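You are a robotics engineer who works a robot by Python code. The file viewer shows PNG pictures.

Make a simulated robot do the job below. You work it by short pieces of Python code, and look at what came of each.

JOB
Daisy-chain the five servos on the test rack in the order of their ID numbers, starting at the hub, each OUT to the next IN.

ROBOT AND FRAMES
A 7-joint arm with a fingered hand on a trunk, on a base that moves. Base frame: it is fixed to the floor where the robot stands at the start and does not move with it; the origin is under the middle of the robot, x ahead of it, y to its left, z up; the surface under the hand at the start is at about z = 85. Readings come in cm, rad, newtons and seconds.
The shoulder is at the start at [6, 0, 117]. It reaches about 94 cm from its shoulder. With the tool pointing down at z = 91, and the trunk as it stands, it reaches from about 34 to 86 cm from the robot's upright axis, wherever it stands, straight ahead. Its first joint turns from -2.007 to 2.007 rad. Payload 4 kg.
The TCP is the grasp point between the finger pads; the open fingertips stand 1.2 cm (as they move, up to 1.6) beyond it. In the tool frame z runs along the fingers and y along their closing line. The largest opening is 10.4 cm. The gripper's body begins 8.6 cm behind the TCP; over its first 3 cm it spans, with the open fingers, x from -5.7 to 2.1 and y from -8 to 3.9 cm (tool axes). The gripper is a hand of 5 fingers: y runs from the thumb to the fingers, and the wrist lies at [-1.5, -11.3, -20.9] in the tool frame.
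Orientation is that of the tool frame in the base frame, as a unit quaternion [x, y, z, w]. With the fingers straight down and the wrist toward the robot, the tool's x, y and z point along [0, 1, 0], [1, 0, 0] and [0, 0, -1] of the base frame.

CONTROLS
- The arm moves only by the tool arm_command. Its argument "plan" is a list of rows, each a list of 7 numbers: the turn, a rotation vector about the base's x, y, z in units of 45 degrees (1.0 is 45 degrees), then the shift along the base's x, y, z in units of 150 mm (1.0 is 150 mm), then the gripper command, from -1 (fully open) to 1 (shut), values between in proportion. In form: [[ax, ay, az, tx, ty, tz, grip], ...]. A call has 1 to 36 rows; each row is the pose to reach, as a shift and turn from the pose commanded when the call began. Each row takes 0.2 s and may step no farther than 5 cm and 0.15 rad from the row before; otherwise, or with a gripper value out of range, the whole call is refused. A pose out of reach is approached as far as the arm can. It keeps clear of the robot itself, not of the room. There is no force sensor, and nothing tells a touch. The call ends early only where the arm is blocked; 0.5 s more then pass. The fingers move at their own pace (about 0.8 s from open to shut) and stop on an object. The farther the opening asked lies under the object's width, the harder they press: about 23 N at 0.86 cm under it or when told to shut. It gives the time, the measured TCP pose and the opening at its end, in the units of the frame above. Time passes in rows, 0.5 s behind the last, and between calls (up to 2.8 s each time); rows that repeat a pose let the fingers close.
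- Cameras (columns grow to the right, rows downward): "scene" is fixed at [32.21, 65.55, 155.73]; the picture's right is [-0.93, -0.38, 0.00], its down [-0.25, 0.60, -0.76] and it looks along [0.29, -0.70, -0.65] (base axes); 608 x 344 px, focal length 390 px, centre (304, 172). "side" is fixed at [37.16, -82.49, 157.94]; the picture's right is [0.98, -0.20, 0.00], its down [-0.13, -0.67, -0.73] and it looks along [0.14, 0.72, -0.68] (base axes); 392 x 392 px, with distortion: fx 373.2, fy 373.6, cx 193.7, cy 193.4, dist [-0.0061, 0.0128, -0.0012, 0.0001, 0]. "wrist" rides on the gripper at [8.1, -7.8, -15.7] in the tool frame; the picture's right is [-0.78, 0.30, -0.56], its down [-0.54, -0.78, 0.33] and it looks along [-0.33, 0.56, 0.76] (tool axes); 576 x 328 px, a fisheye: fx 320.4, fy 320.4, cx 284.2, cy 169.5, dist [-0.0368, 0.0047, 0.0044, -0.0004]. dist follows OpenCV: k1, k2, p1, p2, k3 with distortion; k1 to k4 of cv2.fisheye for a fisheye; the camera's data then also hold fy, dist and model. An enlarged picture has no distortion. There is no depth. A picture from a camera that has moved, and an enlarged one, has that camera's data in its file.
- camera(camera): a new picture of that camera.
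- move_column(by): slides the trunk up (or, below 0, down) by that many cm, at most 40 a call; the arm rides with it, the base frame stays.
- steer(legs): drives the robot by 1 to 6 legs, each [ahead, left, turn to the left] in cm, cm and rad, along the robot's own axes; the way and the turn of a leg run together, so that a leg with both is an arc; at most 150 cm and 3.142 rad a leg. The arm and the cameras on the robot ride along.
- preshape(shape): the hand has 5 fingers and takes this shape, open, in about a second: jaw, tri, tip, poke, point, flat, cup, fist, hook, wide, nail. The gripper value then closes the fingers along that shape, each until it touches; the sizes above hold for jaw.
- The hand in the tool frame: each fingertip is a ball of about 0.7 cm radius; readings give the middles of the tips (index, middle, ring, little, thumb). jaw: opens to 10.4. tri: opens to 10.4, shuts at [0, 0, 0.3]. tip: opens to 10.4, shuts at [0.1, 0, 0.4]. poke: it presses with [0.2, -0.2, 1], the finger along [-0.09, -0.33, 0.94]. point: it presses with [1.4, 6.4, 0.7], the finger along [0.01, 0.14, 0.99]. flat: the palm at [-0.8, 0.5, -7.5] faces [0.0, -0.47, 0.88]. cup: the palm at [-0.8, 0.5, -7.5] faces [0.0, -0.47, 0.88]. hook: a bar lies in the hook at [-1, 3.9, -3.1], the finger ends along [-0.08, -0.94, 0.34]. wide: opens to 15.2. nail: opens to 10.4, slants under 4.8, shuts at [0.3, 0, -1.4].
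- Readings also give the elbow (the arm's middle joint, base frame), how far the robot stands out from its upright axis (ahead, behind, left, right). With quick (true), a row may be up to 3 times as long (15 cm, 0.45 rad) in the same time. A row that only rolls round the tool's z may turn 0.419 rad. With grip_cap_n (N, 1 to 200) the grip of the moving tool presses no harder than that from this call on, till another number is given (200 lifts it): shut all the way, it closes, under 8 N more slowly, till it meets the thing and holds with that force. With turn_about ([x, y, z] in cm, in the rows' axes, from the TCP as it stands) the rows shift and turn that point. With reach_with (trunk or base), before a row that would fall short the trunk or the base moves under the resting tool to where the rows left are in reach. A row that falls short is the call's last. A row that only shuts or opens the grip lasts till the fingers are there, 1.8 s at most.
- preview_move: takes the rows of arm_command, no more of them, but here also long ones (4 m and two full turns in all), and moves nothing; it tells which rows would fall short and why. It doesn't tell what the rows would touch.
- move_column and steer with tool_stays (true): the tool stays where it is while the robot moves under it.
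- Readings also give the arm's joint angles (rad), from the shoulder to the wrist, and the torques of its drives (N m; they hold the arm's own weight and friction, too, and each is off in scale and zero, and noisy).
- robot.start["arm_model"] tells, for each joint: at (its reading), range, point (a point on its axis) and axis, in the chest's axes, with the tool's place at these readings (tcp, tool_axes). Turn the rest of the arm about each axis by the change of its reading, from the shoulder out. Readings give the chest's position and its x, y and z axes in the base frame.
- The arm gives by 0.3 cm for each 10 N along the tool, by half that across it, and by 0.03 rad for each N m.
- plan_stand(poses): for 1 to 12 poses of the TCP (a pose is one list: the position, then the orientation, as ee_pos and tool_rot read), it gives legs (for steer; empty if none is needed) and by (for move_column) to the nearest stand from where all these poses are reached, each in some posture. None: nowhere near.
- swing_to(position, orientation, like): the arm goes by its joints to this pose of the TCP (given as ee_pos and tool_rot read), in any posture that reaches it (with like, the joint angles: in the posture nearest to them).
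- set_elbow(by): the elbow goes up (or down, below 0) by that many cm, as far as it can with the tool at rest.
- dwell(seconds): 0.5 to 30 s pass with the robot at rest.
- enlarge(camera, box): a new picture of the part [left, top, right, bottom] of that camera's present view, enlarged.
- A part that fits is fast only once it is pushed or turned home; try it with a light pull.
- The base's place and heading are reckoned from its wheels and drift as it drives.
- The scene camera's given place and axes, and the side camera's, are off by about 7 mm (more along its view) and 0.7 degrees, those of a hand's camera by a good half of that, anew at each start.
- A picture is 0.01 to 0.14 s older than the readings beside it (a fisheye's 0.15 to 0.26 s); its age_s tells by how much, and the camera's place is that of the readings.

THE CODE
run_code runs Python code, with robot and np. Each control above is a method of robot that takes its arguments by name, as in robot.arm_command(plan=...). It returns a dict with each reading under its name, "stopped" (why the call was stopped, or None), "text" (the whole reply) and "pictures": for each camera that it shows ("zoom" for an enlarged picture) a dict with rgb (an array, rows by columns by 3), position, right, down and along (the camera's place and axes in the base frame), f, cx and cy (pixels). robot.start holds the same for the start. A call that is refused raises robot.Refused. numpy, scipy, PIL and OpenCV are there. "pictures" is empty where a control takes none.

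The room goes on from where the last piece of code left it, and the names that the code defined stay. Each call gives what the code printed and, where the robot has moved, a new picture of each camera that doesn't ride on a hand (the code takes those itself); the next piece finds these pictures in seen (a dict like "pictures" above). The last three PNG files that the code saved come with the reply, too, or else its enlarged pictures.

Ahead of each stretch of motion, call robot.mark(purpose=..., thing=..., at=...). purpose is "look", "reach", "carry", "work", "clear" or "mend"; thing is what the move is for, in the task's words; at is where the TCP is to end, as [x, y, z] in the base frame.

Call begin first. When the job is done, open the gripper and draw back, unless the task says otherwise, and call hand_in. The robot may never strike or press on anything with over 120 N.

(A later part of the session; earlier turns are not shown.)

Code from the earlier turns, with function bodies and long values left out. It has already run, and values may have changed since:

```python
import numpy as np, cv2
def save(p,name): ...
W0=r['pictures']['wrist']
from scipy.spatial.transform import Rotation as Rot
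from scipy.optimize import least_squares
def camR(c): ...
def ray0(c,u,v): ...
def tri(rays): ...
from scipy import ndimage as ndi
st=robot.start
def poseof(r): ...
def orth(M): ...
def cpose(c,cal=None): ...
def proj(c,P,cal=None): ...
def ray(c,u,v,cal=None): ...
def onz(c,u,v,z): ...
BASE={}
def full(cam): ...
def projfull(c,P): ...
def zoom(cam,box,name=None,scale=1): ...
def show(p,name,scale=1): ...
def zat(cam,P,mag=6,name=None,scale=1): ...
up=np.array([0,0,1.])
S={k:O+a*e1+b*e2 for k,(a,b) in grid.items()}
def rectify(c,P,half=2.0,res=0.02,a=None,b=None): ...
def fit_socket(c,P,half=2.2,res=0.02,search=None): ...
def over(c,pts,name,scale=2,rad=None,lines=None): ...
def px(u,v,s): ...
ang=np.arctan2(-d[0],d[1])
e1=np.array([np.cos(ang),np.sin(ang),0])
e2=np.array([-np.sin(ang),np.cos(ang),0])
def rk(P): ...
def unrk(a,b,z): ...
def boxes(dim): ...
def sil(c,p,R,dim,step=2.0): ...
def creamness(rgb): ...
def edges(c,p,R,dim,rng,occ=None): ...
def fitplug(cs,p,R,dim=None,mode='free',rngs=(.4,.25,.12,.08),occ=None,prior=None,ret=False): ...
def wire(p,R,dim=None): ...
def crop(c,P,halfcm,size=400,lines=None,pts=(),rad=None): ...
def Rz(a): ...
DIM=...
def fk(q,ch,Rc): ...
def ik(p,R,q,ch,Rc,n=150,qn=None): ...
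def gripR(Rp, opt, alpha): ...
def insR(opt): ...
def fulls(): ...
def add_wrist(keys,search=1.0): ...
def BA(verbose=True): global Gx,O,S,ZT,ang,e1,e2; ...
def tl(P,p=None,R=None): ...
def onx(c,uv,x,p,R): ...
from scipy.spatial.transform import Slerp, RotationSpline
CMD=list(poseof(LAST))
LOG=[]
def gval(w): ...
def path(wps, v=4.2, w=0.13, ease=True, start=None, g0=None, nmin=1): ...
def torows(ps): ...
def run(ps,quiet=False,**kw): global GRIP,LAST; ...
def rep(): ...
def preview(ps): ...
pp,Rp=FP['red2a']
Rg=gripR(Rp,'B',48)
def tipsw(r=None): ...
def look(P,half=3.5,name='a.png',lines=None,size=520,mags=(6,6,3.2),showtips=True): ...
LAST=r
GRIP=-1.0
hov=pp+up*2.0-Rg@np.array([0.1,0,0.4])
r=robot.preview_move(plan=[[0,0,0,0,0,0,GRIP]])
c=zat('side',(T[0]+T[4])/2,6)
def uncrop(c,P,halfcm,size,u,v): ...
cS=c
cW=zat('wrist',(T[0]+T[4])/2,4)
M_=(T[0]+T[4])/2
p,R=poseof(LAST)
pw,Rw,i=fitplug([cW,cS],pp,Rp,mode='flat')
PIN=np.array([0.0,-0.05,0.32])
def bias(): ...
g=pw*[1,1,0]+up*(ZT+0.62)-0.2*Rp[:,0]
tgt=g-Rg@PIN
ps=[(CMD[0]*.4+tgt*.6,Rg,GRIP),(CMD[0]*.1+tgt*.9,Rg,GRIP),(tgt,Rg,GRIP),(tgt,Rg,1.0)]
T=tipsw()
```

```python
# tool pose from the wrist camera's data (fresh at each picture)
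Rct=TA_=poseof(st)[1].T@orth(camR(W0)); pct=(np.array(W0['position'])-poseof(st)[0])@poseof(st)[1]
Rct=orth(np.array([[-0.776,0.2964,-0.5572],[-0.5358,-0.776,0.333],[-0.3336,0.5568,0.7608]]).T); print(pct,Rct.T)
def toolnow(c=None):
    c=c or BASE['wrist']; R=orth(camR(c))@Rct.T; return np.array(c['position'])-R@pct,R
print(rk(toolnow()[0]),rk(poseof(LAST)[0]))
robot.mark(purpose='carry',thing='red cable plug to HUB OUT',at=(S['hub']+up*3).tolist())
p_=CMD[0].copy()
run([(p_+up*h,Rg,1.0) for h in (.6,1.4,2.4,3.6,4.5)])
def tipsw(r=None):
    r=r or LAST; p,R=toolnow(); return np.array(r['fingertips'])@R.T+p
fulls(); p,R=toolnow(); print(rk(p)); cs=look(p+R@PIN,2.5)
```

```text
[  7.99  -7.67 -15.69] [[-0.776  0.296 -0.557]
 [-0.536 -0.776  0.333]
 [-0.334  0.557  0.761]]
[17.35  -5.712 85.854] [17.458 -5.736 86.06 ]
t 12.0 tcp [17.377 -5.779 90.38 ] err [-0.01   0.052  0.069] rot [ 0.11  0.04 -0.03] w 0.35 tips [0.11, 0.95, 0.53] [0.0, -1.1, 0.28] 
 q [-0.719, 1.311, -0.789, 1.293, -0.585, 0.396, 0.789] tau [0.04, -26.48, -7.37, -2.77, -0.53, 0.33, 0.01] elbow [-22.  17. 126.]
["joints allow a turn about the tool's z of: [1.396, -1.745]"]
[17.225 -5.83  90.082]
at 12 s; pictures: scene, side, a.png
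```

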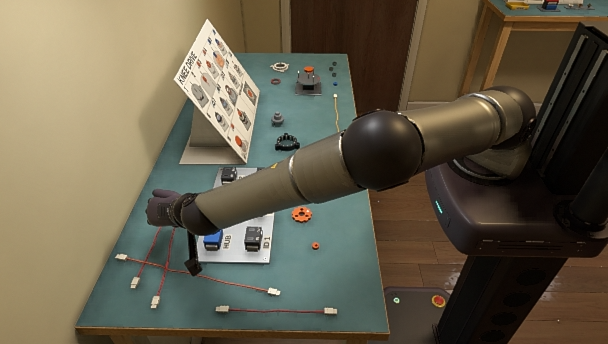

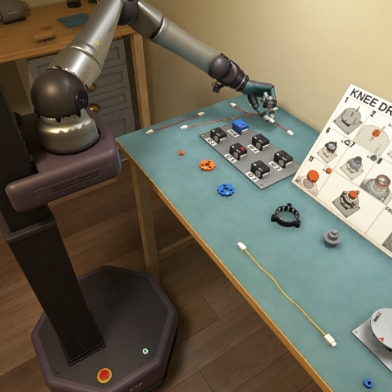

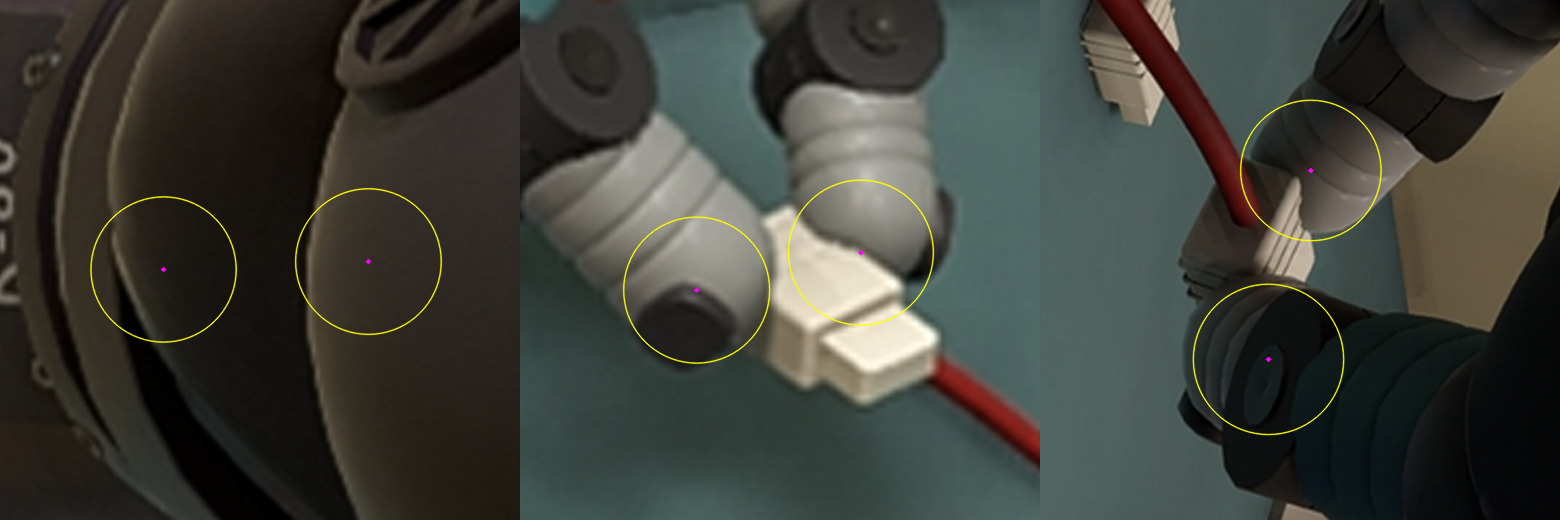

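```python
pct=np.array([8.1,-7.8,-15.7])
print(rk(toolnow(cW)[0]),rk(hov),rk(toolnow()[0]),rk(CMD[0]),np.degrees(Rot.from_matrix(toolnow()[1]@CMD[1].T).as_rotvec()),np.degrees(Rot.from_matrix(toolnow(cW)[1]@CMD[1].T).as_rotvec()))
def segdist(o,P,a,b):
    # least distance between the sight line o->P (stopping short of P) and the segment a-b
    d=P-o; L=np.linalg.norm(d); d=d/L; best=9
    for t in (0,.25,.5,.75,1):
        X=a+(b-a)*t; s=np.clip((X-o)@d,0,L); best=min(best,np.linalg.norm(o+s*d-X))
    return best
def mkocc(r=0.72):
    p,R=toolnow(); f=np.array(LAST['fingertips']); i,t=f[0],f[4]
    caps=[(i,i+[0,.9,-1.5],r),(t,t+[0.2,-1.8,-1.2],r+.06),(t+[0.2,-1.8,-1.2],t+[0.6,-2.0,-4.2],r+.2)]
    caps=[(R@a+p,R@b+p,rr) for a,b,rr in caps]
    return lambda o,P:any(segdist(o,P,a,b)<rr for a,b,rr in caps)
p,R=toolnow()
g0_=p+R@PIN+0.2*Rp[:,0]-0.3*up
cs=[zat('side',g0_,6),zat('wrist',g0_,5)]
for c in cs: c['Lmin']=12
ph,Rh,i=fitplug(cs,g0_,Rp,occ=mkocc(.6),rngs=(.4,.3,.2,.12,.08)); print(rk(ph),i,'in tool',(ph-p)@R,np.degrees(Rot.from_matrix(Rp.T@Rh).as_rotvec()))
show(np.vstack([np.hstack([crop(c,ph,2,600,wire(ph,Rh)) for c in cs]),np.hstack([crop(c,ph,2,600) for c in cs])]),'a.png')
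```

```text
[17.434 -5.939 87.792] [17.369 -6.045 87.723] [17.356 -5.909 90.158] [17.387 -5.831 90.311] [ 0.08  -0.175 -0.023] [-0.002 -0.116 -0.076]
[17.264 -6.063 89.338] {'n': [31, 73], 'rms': 0.31846777423426353} in tool [ 0.507 -0.097  0.661] [ 8.417  5.198 13.955]
at 12 s; pictures: a.png
```

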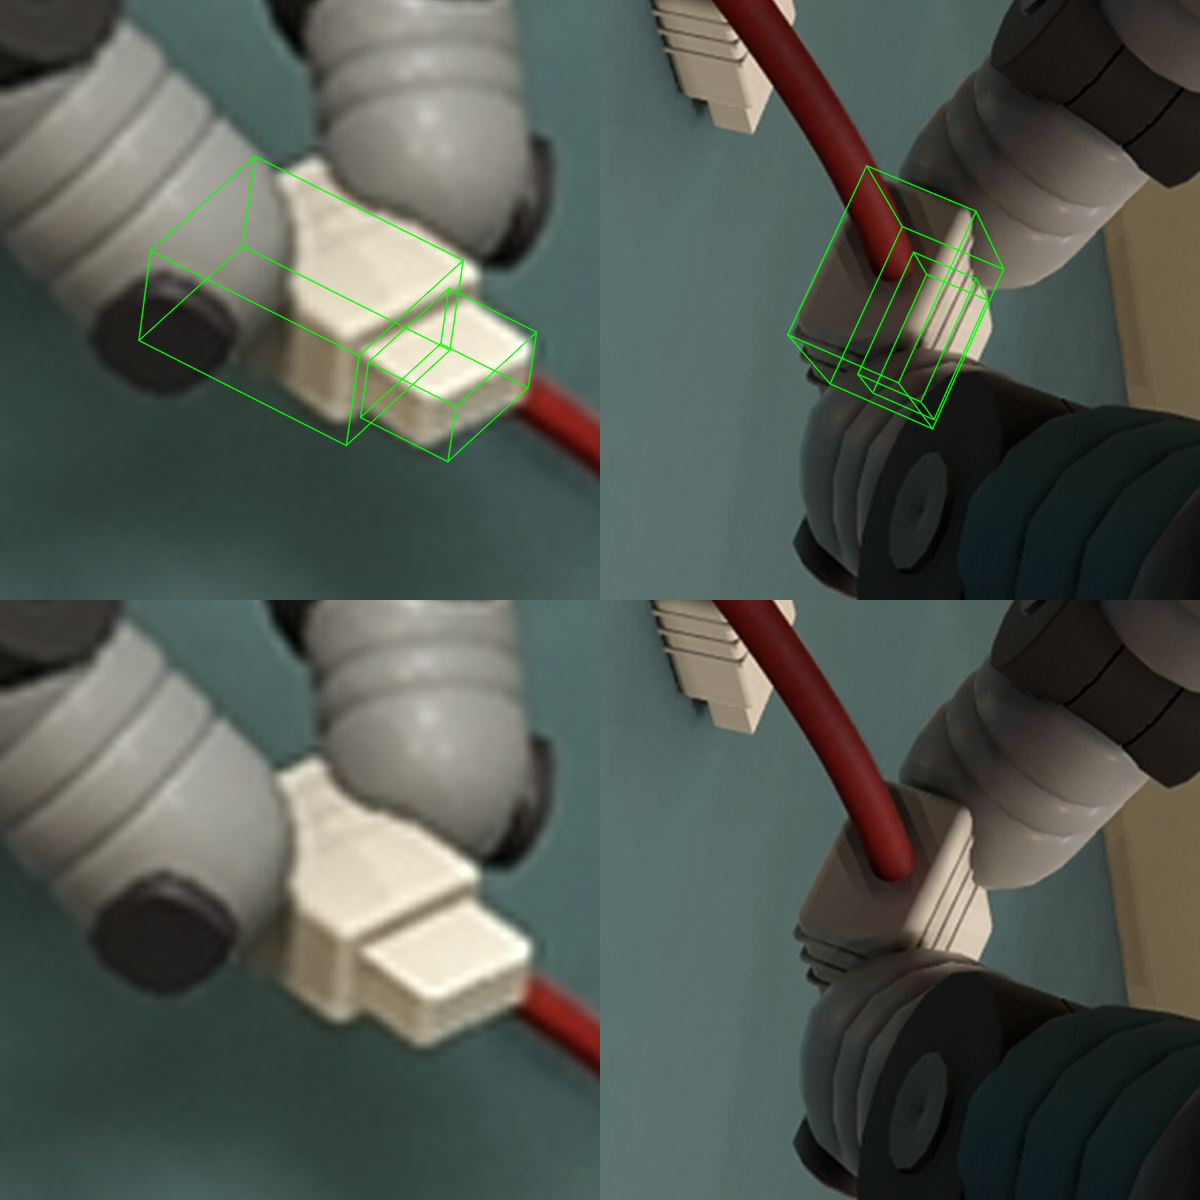

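```python
def corner(n):
    L,W,T,l,w,t=DIM; e=0.025
    if n=='c': return np.array([-L/2,0,0])
    if n=='t': return np.array([L/2+l,0,0])
    sy={'+':1,'-':-1,'0':0}[n[1]]; sz={'+':1,'-':-1,'0':0}[n[2]]
    return {'n':np.array([L/2+l-e,sy*(w/2-e),sz*(t/2-e)]),'m':np.array([L/2,sy*(w/2-e),sz*(t/2-e)]),'f':np.array([L/2-e,sy*(W/2-e),sz*(T/2-e)]),'r':np.array([-L/2+e,sy*(W/2-e),sz*(T/2-e)])}[n[0]]
def cropcam(c,P,halfcm,size):
    o,Rc=cpose(c); hp=halfcm*c['f']/((P-o)@Rc[:,2]); u,v=proj(c,P); s=size/(2*hp)
    M=np.array([[s,0,size/2-s*u],[0,s,size/2-s*v]])
    cc={k:v_ for k,v_ in c.items() if k!='lab'}; cc['rgb']=cv2.warpAffine(c['rgb'],M,(size,size),flags=cv2.INTER_CUBIC); cc['f']=c['f']*s; cc['cx']=c['cx']*s+M[0,2]; cc['cy']=c['cy']*s+M[1,2]; cc['s']=s
    return cc
def fitpts(obs,p,R,wshift=0.0,prior=(1,0.5)):
    # obs: list of (cam, {corner:(u,v)})
    def res(x):
        RR=Rot.from_rotvec(x[3:6]).as_matrix()@R; r=[]
        for c,dd in obs:
            ppc=c['f']/((p-cpose(c)[0])@cpose(c)[1][:,2]); sh=x[6:9]*wshift if c['name']=='wrist' else 0
            for n,uv in dd.items(): r+=list((proj(c,RR@corner(n)+p+x[:3]+sh)-uv)/ppc/0.03)
        return np.r_[r,x[:3]/prior[0],x[3:6]/prior[1],x[6:9]]
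    o=least_squares(res,np.zeros(9),loss='soft_l1'); x=o.x
    return p+x[:3],Rot.from_rotvec(x[3:6]).as_matrix()@R,dict(res=(o.fun[:-9]*0.03).round(2),shift=x[6:9]*wshift)
def hitbox(o,P,lo,hi):
    d=P-o; 
    with np.errstate(divide='ignore',invalid='ignore'):
        t0=(lo-o)/d; t1=(hi-o)/d
    a=np.minimum(t0,t1).max(); b=np.maximum(t0,t1).min(); return a<b and a<1-0.03/np.linalg.norm(d)
def vis_edges(c,p,R,occ=None,step=0.06):
    L,W,T,l,w,t=DIM; o,_=cpose(c); ol=(o-p)@R; out=[]
    bx=[(np.array([-L/2,-W/2,-T/2]),np.array([L/2,W/2,T/2])),(np.array([L/2,-w/2,-t/2]),np.array([L/2+l,w/2,t/2]))]
    for bi,(lo,hi) in enumerate(bx):
        for ax in range(3):
            j,k=[i for i in range(3) if i!=ax]
            for sj in (-1,1):
                for sk in (-1,1):
                    if bi==1 and ((j==0 and sj<0)): continue
                    X=np.zeros(3); X[j]=(hi if sj>0 else lo)[j]; X[k]=(hi if sk>0 else lo)[k]
                    fj=sj*(ol[j]-X[j])>0; fk_=sk*(ol[k]-X[k])>0
                    if not(fj or fk_): continue
                    silh=fj!=fk_; X[j]-=sj*.022; X[k]-=sk*.022
                    for s in np.arange(lo[ax]+.1,hi[ax]-.09,step):
                        Y=X.copy(); Y[ax]=s; l2,h2=bx[1-bi]
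                        if hitbox(ol,Y,l2-.03,h2+.03) or (occ and occ(o,R@Y+p)): continue
                        out.append((Y,ax,silh))
    return out
def refine(cs,p,R,occ=None,rngs=(.12,.08,.05),prior=(.3,.15),wshift=0.0,mode='free',zmin=None):
    p_0,R_0=p.copy(),R.copy(); sh=np.zeros(3)
    for rg in rngs:
        data=[]
        for c in cs:
            if 'lab' not in c: c['lab']=ndi.gaussian_filter(cv2.cvtColor(c['rgb'].astype(np.float32)/255,cv2.COLOR_RGB2Lab),(0.7*c.get('s',1),0.7*c.get('s',1),0))
            isw=c['name']=='wrist'; pc=p+sh*isw
            V=vis_edges(c,pc,R,occ)
            if zmin is not None: V=[v for v in V if (R@v[0]+pc)[2]>zmin]
            if not V: continue
            X=np.array([v[0] for v in V]); Dx=np.eye(3)[[v[1] for v in V]]; q=proj(c,X@R.T+pc); d=proj(c,(X+.01*Dx)@R.T+pc)-q
            ppc=c['f']/((pc-cpose(c)[0])@cpose(c)[1][:,2]); ok=np.linalg.norm(d,axis=1)>0.003*ppc
            d/=np.linalg.norm(d,axis=1)[:,None]; N=np.c_[d[:,1],-d[:,0]]
            ts=np.arange(-rg-.03,rg+.0301,.005); pts=q[:,None]+ts[None,:,None]*ppc*N[:,None]
            pr=np.stack([ndi.map_coordinates(c['lab'][...,k],[pts[...,1],pts[...,0]],order=1,mode='nearest') for k in range(3)],-1)
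            g=pr[:,12:]-pr[:,:-12]; tt=ts[6:-6]; sc=np.sqrt((.6*g[...,0])**2+g[...,1]**2+g[...,2]**2)
            m=(sc*np.exp(-.5*(tt/rg)**2)).argmax(1); best=sc[np.arange(len(m)),m]; ok&=(best>2.5)&(m>0)&(m<len(tt)-1)
            wgt=np.clip(best/8,0,1)*np.where([v[2] for v in V],1,.6)
            data.append((c,X[ok],(q+tt[m][:,None]*ppc*N)[ok],N[ok],ppc,wgt[ok],isw))
        def ap(x):
            rv=x[3:6] if mode=='free' else x[3:6]*[0,0,1]
            return p+x[:3],Rot.from_rotvec(rv).as_matrix()@R
        def res(x):
            pp,RR=ap(x); r=[((proj(c,X@RR.T+pp+isw*x[6:9]*wshift)-Q)*N).sum(1)/ppc/0.03*wg for c,X,Q,N,ppc,wg,isw in data]
            return np.concatenate(r+[(pp-p_0)/prior[0],Rot.from_matrix(RR@R_0.T).as_rotvec()/prior[1],x[6:9],x[3:6]*1e-3])
        o=least_squares(res,np.zeros(9),loss='cauchy'); p,R=ap(o.x); sh=o.x[6:9]*wshift
    return p,R,dict(n=[len(d[1]) for d in data],med=round(float(np.median(np.abs(o.fun))*.03),3),shift=sh)
def vwire(c,p,R,occ=None):
    return [(R@(Y-np.eye(3)[ax]*.015)+p,R@(Y+np.eye(3)[ax]*.015)+p) for Y,ax,_ in vis_edges(c,p,R,occ,.06)]
def gam(im,g=0.7): return (255*(im/255.)**g).astype(np.uint8)
def sheet(cc,p,R,name='a.png',occ=None,sh=0,raw=True,extra=()):
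    a=[]; b=[]
    for c in cc:
        c2=dict(c); c2['rgb']=gam(c['rgb'],.75); b.append(c2['rgb'])
        a.append(over(c2,(),None,1,None,vwire(c,p+(sh if c['name']=='wrist' else 0),R,occ)+list(extra)))
    show(np.vstack([np.hstack(a),np.hstack(b)]) if raw else np.hstack(a),name)
cc=[cropcam(c,ph,2,600) for c in cs]
ph2,Rh2,i=fitpts([(cc[0],{'n++':(531,345),'n-+':(430,398),'n--':(425,450),'f++':(478,273),'f-+':(345,338),'f--':(338,426)}),(cc[1],{'r++':(371,210),'r--':(195,336),'r+-':(282,180),'c':(290,262)})],g0_,Rp,0.1); print(i)
print(rk(ph2),np.degrees(Rot.from_matrix(Rp.T@Rh2).as_rotvec()))
occ=mkocc(.68)
ph3,Rh3,i=refine(cc,ph2,Rh2,occ,wshift=.1); print(rk(ph3),np.degrees(Rot.from_matrix(Rp.T@Rh3).as_rotvec()),i,(ph3-CMD[0])@CMD[1])
sheet(cc,ph3,Rh3,occ=occ,sh=i['shift'],raw=False)
```

```text
{'res': array([-0.  ,  0.  ,  0.  , -0.02,  0.01,  0.  , -0.01, -0.  , -0.  , -0.  ,  0.  ,  0.03,  0.02,  0.01,  0.04, -0.06, -0.06, -0.  , -0.01,  0.03]), 'shift': array([-0.065, -0.021, -0.093])}
[17.26  -6.291 89.471] [ 5.133 -0.866 -0.639]
[17.277 -6.273 89.509] [ 6.749  1.247 -0.543] {'n': [124, 60], 'med': 0.008, 'shift': array([-0.085, -0.031, -0.072])} [ 0.301 -0.117  0.864]
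at 12 s; pictures: a.png
```

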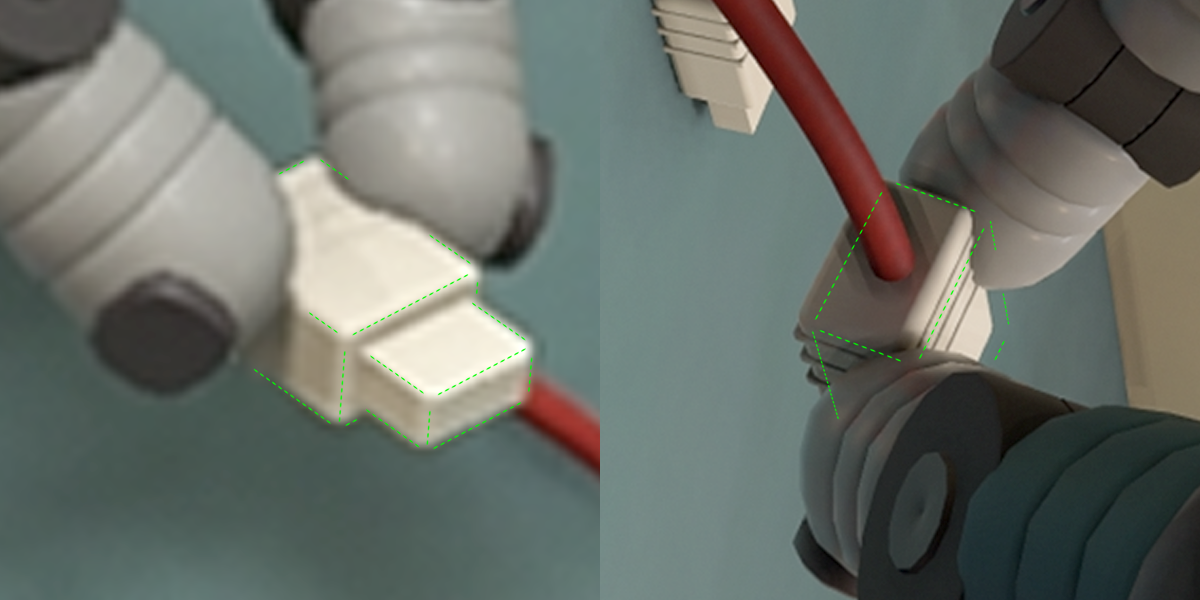

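```python
HELD=[(ph2-CMD[0])@CMD[1],CMD[1].T@Rh2]
NOSE=DIM[0]/2+DIM[3]
def toolfor(pp_,Rp_):
    R=Rp_@HELD[1].T; return pp_-R@HELD[0],R
def plugnow(): return CMD[0]+CMD[1]@HELD[0],CMD[1]@HELD[1]
def above(k,h,opt): return S[k]+up*(h+NOSE),insR(opt)
pt,Rt=toolfor(*above('hub',0.9,'B'))
def mid(Ra,Rb,t): return Slerp([0,1],Rot.from_matrix([Ra,Rb]))(t).as_matrix()
ps=path([(CMD[0]*.55+pt*.45+up*2.5,mid(CMD[1],Rt,.45),1),(pt+up*1.0,mid(CMD[1],Rt,.9),1),(pt,Rt,1)],w=.125); print(len(ps)); preview(ps)
robot.mark(purpose='carry',thing='red cable plug to HUB OUT',at=pt.tolist())
run(ps)
def views(P,half=2.0,size=560,cams=('scene','side','wrist'),wm=4):
    fulls(); return [cropcam(zat(cam,P,wm if cam=='wrist' else 6),P,half,size) for cam in cams]
def sockl(k):
    c=[S[k]+a*e1*.56+b*e2*.29 for a,b in ((1,1),(1,-1),(-1,-1),(-1,1))]; return [(c[i],c[(i+1)%4]) for i in range(4)]
pn,Rn=plugnow(); cc=views(pn-up*1,2.5,520); sheet(cc,pn,Rn,occ=mkocc(.68),extra=sockl('hub'))
```

```text
14
every row is in reach
fingertips at the last pose, as now bent (base frame): [[75.2, 19.0, 91.3], [76.2, 14.0, 95.3], [76.7, 12.3, 94.6], [77.3, 11.2, 94.2], [73.4, 17.9, 91.3]]
t 16.2 tcp [ 9.049 -3.405 91.47 ] err [-0.156  0.027 -0.049] rot [ 0.24 -0.06 -0.15] w 0.0 tips [0.22, 0.37, 0.38] [-0.32, -0.57, 0.29] 
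 q [0.993, 1.452, 1.11, 1.567, -0.473, 0.307, -0.14] tau [-0.2, -23.11, 10.15, -0.78, 0.3, -0.27, 0.03] elbow [-28. -35. 121.]
["joints allow a turn about the tool's z of: [2.793, -0.698]"]
at 16 s; pictures: scene, side, a.png
```

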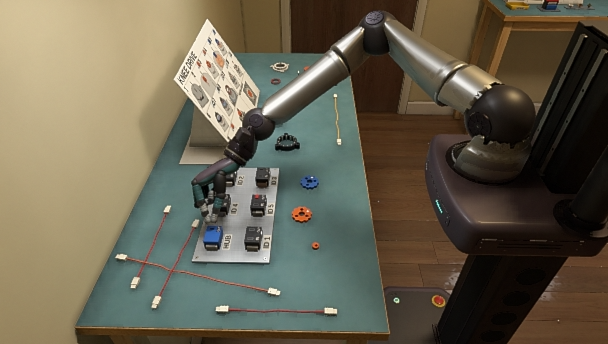

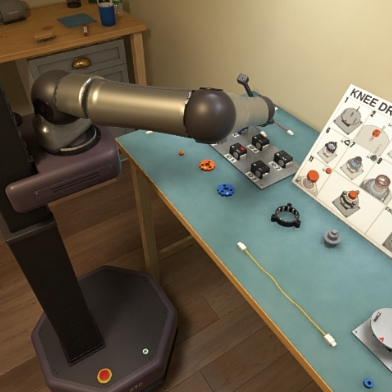

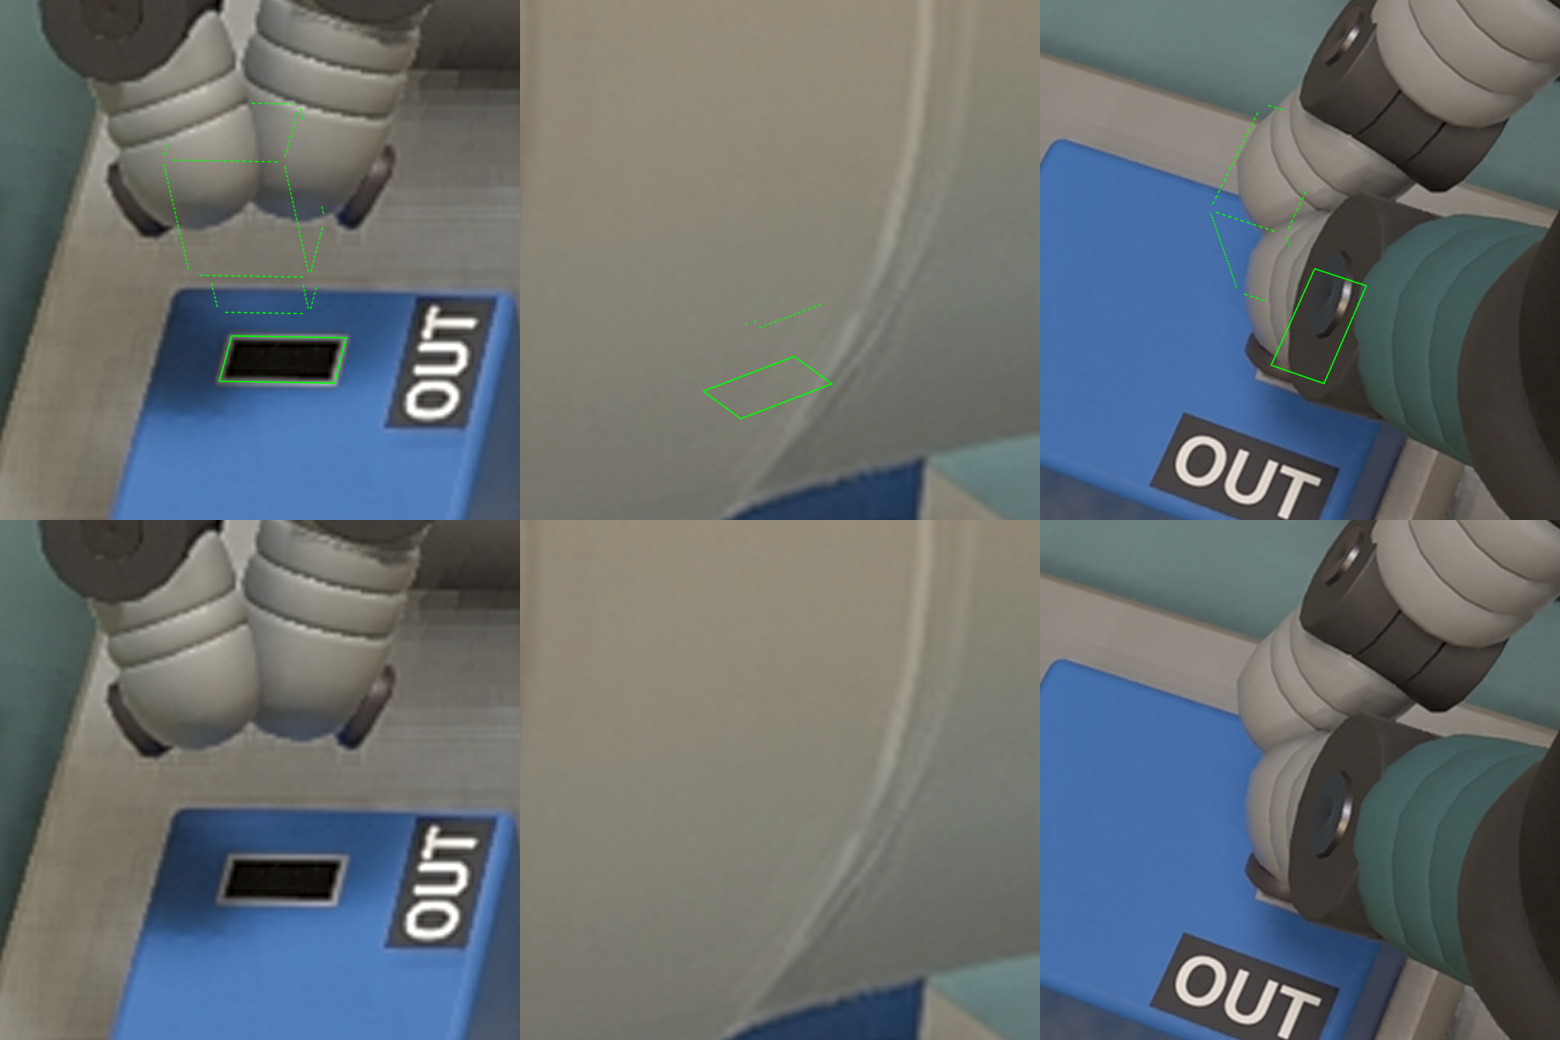

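```python
for r in LOG[-4:]: print(r['clock'],r['joint torques'])
r=LOG[-3]; ch=np.array(r['chest position']); Rc=np.array(r['chest axes']).T
pp_,RR,P,Ax=fk(r['joint angles'],ch,Rc); J=np.cross(Ax,pp_-P)/100
dt=np.array(r['joint torques'])-np.array([-0.2,-26.3,-7.8,-2.4,-.54,.3,.07]); f=np.linalg.lstsq(J,-dt,rcond=None)[0]; print('force on hand',f,J@f+dt)
P=onz(BASE['scene'],195,222,85.4); print(rk(P))
cc=views(P,2.0,520); show(np.hstack([gam(c['rgb']) for c in cc]),'a.png')
zoom('scene',[100,185,290,320],'b.png',2)
```

```text
8.8 [-0.33, -26.36, -7.81, -2.32, -0.55, 0.29, 0.07]
10.5 [-0.38, -22.91, -5.49, -1.34, 0.01, 0.24, 0.11]
12.0 [0.04, -26.48, -7.37, -2.77, -0.53, 0.33, 0.01]
16.2 [-0.2, -23.11, 10.15, -0.78, 0.3, -0.27, 0.03]
force on hand [0.78  0.378 5.835] [-0.221  0.313 -0.274 -0.144  0.036  0.261 -0.065]
[14.56  -7.487 85.4  ]
at 17 s; pictures: a.png, b.png
```

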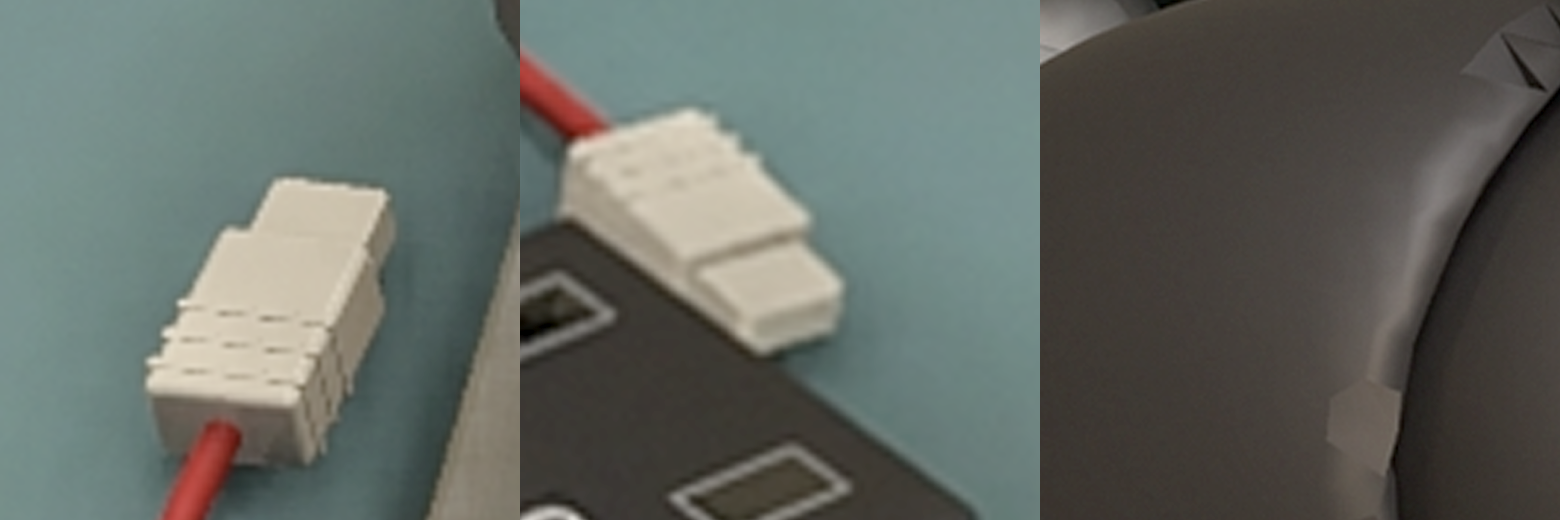

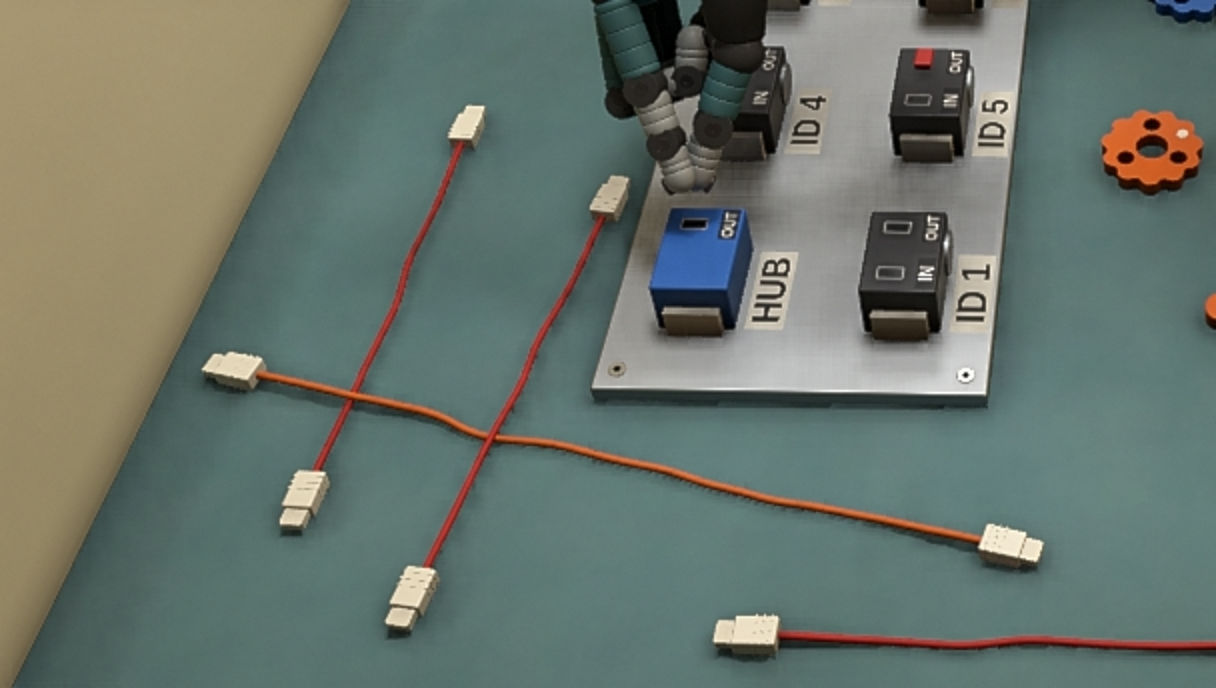

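```python
def locate(P,yaw,cams=('scene','side'),name='a.png',z=None,mode='flat'):
    P=np.array([P[0],P[1],z or ZT+.4]); fulls(); cs=[zat(c,P,6) for c in cams]
    p,R,i=fitplug(cs[:1],P,Rz(yaw),mode='table',rngs=(.6,.4,.25,.12))
    cc=[cropcam(c,p,2,480) for c in cs]
    p,R,i=refine(cc,p,R,mode=mode,rngs=(.2,.12,.08,.05),prior=(.3,.3)); print('plug',rk(p),'yaw',np.degrees(np.arctan2(R[1,0],R[0,0])-ang).round(1),i)
    if name: sheet(cc,p,R,name,raw=False)
    return p,R
pp,Rp=locate(onz(BASE['scene'],159,302,85.4),ang+np.pi/2)
```

```text
plug [16.873 14.172 86.191] yaw 83.1 {'n': [193, 7], 'med': 0.006, 'shift': array([0., 0., 0.])}
at 17 s; pictures: a.png
```

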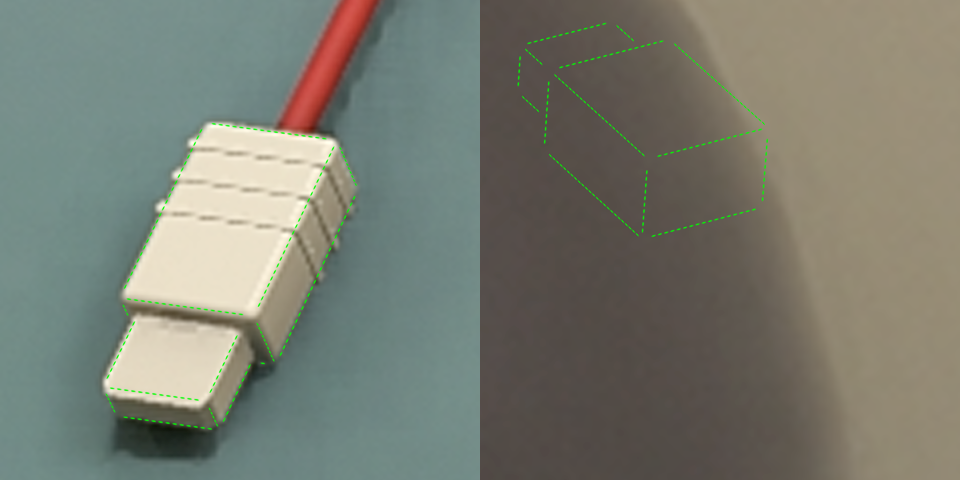

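```python
def totable(p,c):
    o,_=cpose(c); return o+(p-o)*(ZT+.4-o[2])/(p[2]-o[2])
def locate(P,yaw,cam='scene',name='a.png'):
    P=np.array([P[0],P[1],ZT+.4]); fulls(); c=zat(cam,P,6)
    p,R,i=fitplug([c],P,Rz(yaw),mode='table',rngs=(.6,.4,.25,.12))
    cc=[cropcam(c,p,2,480)]
    for rg in (.15,.08,.05):
        p,R,i=refine(cc,p,R,mode='flat',rngs=(rg,),prior=(.02,.3)); p=totable(p,c)
    print('plug',rk(p),'yaw',np.degrees(np.arctan2(R[1,0],R[0,0])-ang).round(1),i)
    if name: sheet(cc,p,R,name,raw=False)
    return p,R
pp,Rp=locate(totable(pp,BASE['scene']),ang+np.radians(83),name='b.png')
Rg=gripR(Rp,'A',39)
g=pp*[1,1,0]+up*(ZT+0.7)-0.1*Rp[:,0]; PIN=np.array([0.0,-0.05,0.34]); tgt=g-Rg@PIN
robot.mark(purpose='mend',thing='red cable for HUB OUT (slipped; take its other plug)',at=tgt.tolist())
ps=path([(unrk(13,4,93.5),mid(CMD[1],Rg,.5),gval(1.9)),(tgt+up*4.5,Rg,gval(1.9)),(tgt+up*1.3,Rg,gval(1.9))],v=3.5); ps=[(p,R,gval(1.9)) for p,R,_ in ps]; print(len(ps))
run(ps)
def tipsc(): return np.array(LAST['fingertips'])@CMD[1].T+CMD[0]
cc=views(g+up*.5,2.5,520); T=tipsc()[[0,4]]; print(rk(T))
show(np.hstack([over(c,T,None,1,.68,wire(pp,Rp)) for c in cc]),'a.png')
```

```text
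plug [17.221 13.682 85.377] yaw 82.9 {'n': [183], 'med': 0.008, 'shift': array([0., 0., 0.])}
8
t 18.9 tcp [17.081 13.435 87.13 ] err [-0.151  0.071 -0.111] rot [ 0.12 -0.07 -0.  ] w 1.88 tips [0.0, 1.59, 0.35] [0.01, -1.82, 0.28] 
 q [0.29, 1.279, 0.656, 1.4, -0.197, -0.145, 0.255] tau [-0.55, -25.45, 6.41, -2.83, -0.16, -0.55, -0.02] elbow [-15. -15. 127.]
["joints allow a turn about the tool's z of: [2.094, -0.524]"]
[[18.837 13.388 86.969]
 [15.449 13.771 87.03 ]]
at 19 s; pictures: scene, side, b.png, a.png
```

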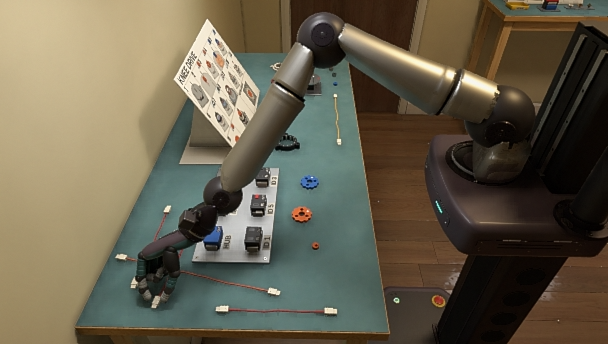

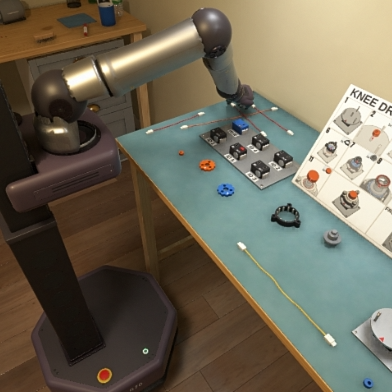

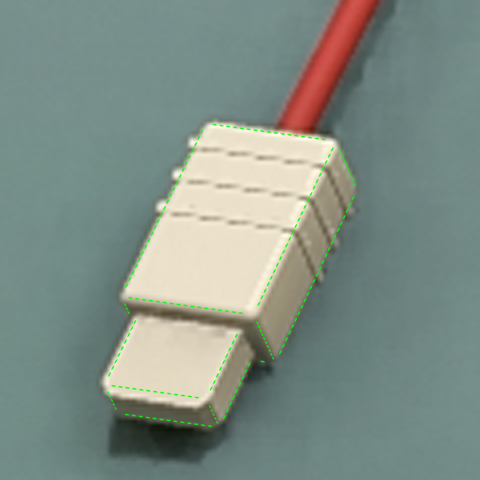

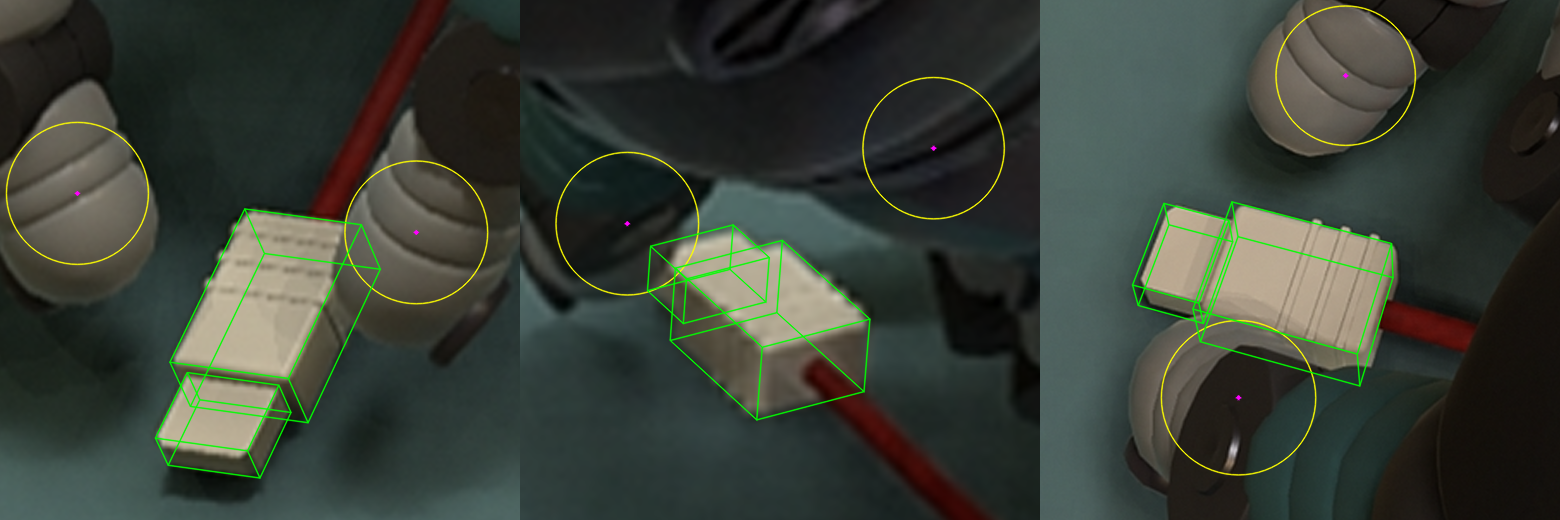

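```python
p,R=toolnow(); print(rk(p),rk(CMD[0]),rk(poseof(LAST)[0]),np.degrees(Rot.from_matrix(R@CMD[1].T).as_rotvec()))
r=LAST; ch=np.array(r['chest position']); Rc=np.array(r['chest axes']).T; print('fk',rk(fk(r['joint angles'],ch,orth(Rc))[0]))
for r in LOG: print(r['clock'],rk(poseof(r)[0]),rk(fk(r['joint angles'],np.array(r['chest position']),orth(np.array(r['chest axes']).T))[0]),r['chest position'])
for k in range(3):
    c=full('wrist'); print(c['position'],c['age_s'])
for n,a,b in (('index',(86,232),(277,88)),('thumb',(397,276),(165,392))):
    P,d=tri([ray(cc[0],*a),ray(cc[2],*b)]); print(n,rk(P),d,(P-p)@R)
print(robot.preview_move(plan=[[0,0,0,0,0,0,GRIP]])['text'],tipsc()[[0,4]])
```

```text
[17.161 13.47  87.157] [17.232 13.364 87.241] [17.081 13.435 87.13 ] [ 0.077 -0.075  0.092]
fk [17.068 13.473 87.303]
6.3 [17.305 -7.222 89.39 ] [17.111 -7.369 89.431] [17.13, -6.52, 117.01]
8.8 [17.423 -5.99  87.64 ] [17.162 -6.055 87.752] [17.13, -6.51, 117.01]
10.5 [17.458 -5.736 86.06 ] [17.341 -5.762 86.155] [17.11, -6.52, 117.01]
12.0 [17.377 -5.779 90.38 ] [17.128 -5.97  90.389] [17.13, -6.52, 117.01]
16.2 [ 9.049 -3.405 91.47 ] [ 9.118 -3.462 91.474] [17.28, -6.66, 116.93]
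18.9 [17.081 13.435 87.13 ] [17.068 13.473 87.303] [17.34, -6.55, 117.02]
[ 69.08  31.37 104.44] 0.182
[ 69.08  31.37 104.44] 0.182
[ 69.08  31.37 104.44] 0.182
index [18.739 13.666 86.764] [0.02749541962391762, 0.0274954196238904] [0.05  1.542 0.551]
thumb [15.557 14.11  86.807] [0.022191930687709513, 0.02219193068772906] [ 0.123 -1.67   0.548]
every row is in reach
fingertips at the last pose, as now bent (base frame): [[77.3, 37.4, 87.0], [76.5, 33.1, 90.4], [76.5, 31.3, 90.0], [76.7, 30.1, 89.8], [74.1, 36.5, 87.1]] [[77.352 37.347 86.969]
 [74.058 36.466 87.03 ]]
at 19 s; pictures: scene, side
```

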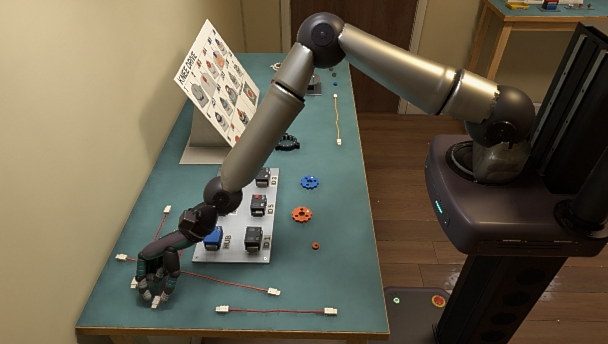

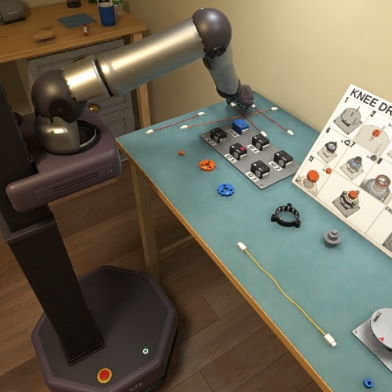

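```python
p_=CMD[0].copy(); t1=p_-0.3*Rp[:,0]+0.05*e1-up*1.08
run([(p_*.3+t1*.7+up*0.0,Rg,GRIP),(t1,Rg,GRIP),(t1,Rg,1.0),(t1-up*.2,Rg,1.0),(t1-up*.4,Rg,1.0)],grip_cap_n=3)
def force(r,ref):
    ch=np.array(r['chest position']); Rc=orth(np.array(r['chest axes']).T)
    pp_,RR,P,Ax=fk(r['joint angles'],ch,Rc); J=np.cross(Ax,pp_-P)/100
    dt=np.array(r['joint torques'])-np.array(ref['joint torques']); f=np.linalg.lstsq(J,-dt,rcond=None)[0]; return np.array([f@e1,f@e2,f[2]]).round(1)
print('F',force(LAST,LOG[-2]))
cc=views(g,2.0,700,cams=('scene','wrist'),wm=5); T=tipsw()[[0,4]]; print(rk(T),rk(toolnow()[0]))
show(np.hstack([gam(over(c,T,None,1,.68,wire(pp,Rp))) for c in cc]),'a.png')
```

```text
t 21.2 tcp [17.278 13.143 86.07 ] err [0.033 0.076 0.309] rot [0.24 0.02 0.04] w 0.77 tips [-0.01, 1.0, 0.43] [0.22, -1.31, 0.34] 
 q [0.3, 1.314, 0.667, 1.379, -0.216, -0.145, 0.246] tau [-0.39, -20.45, 3.76, -2.05, -0.43, -0.08, -0.25] elbow [-15. -16. 126.]
["joints allow a turn about the tool's z of: [2.094, -0.524]"]
F [-4.  -1.4 10.4]
[[18.236 13.307 85.7  ]
 [15.957 13.707 85.914]] [17.211 13.166 86.039]
at 21 s; pictures: scene, side, a.png
```

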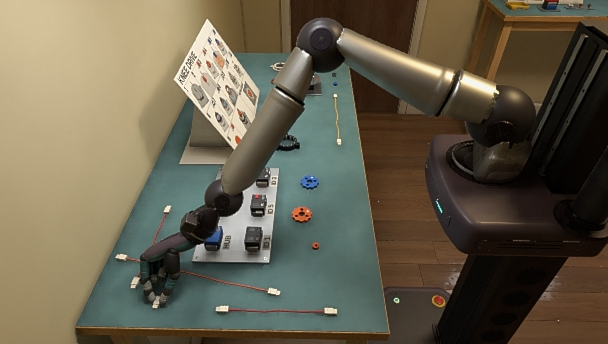

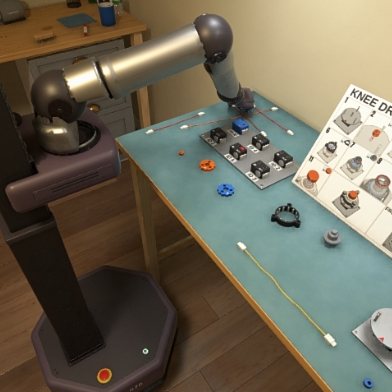

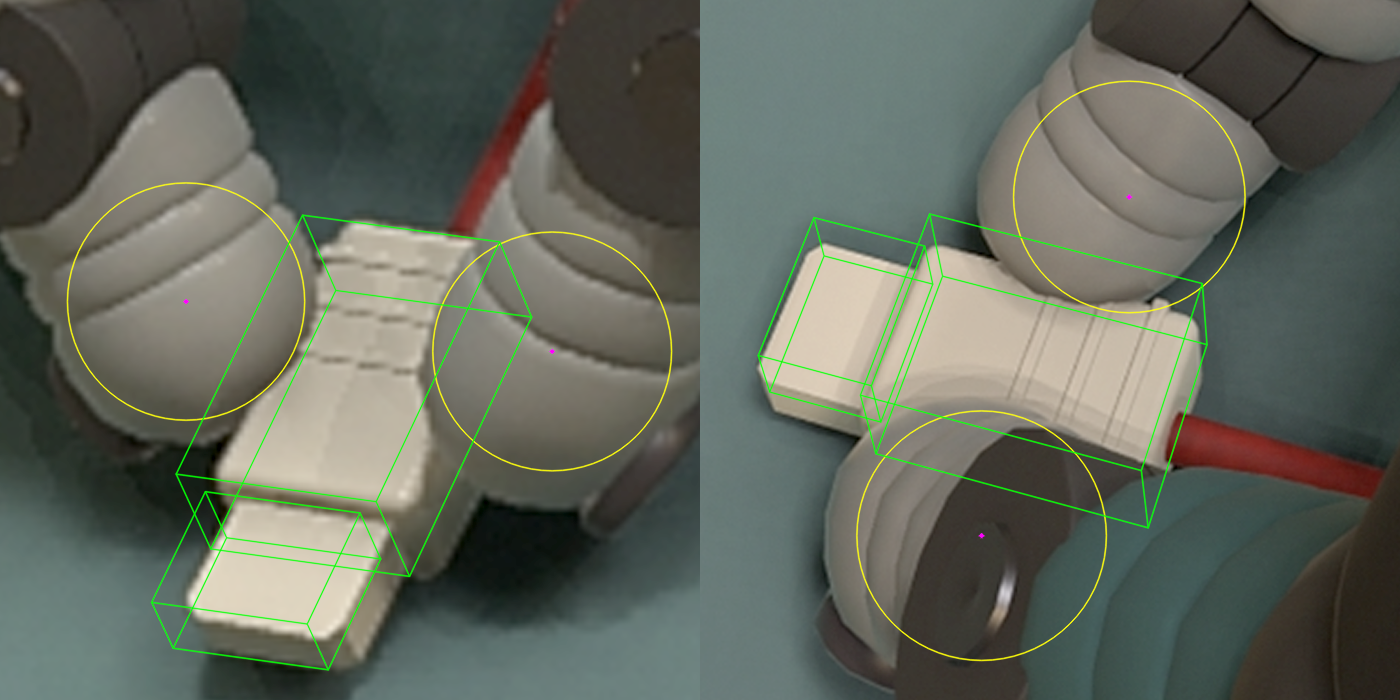

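```python
for n,a,b in (('index',(190,315),(397,185)),('thumb',(545,380),(257,535))):
    P,d=tri([ray(cc[0],*a),ray(cc[1],*b)]); print(n,rk(P),d)
robot.mark(purpose='carry',thing='red cable plug to HUB OUT',at=(S['hub']+up*3).tolist())
p_=CMD[0].copy()
run([(p_+up*h,Rg,1.0) for h in (.6,1.4,2.4,3.6)])
g1=g+up*3.2
cc=views(g1,2.0,700,cams=('scene','wrist'),wm=5); T=tipsw()[[0,4]]; print(rk(T),rk(toolnow()[0]))
show(np.hstack([gam(over(c,T,None,1,.68)) for c in cc]),'a.png')
```

```text
index [18.151 13.481 85.866] [0.03915044549514277, 0.0391504454951561]
thumb [15.967 13.85  85.846] [0.00175643220690377, 0.0017564322069288946]
t 23.3 tcp [17.232 13.054 89.33 ] err [-0.013 -0.013 -0.031] rot [ 0.04 -0.01  0.03] w 0.01 tips [0.17, 0.39, 0.46] [-0.01, -0.7, 0.23] 
 q [0.3, 1.227, 0.658, 1.422, -0.182, -0.119, 0.264] tau [0.14, -26.21, 7.03, -2.97, -0.27, -0.41, -0.01] elbow [-16. -15. 129.]
["joints allow a turn about the tool's z of: [2.094, -0.698]"]
[[17.655 13.485 89.042]
 [16.539 13.335 89.105]] [17.217 13.114 89.291]
at 23 s; pictures: scene, side, a.png
```

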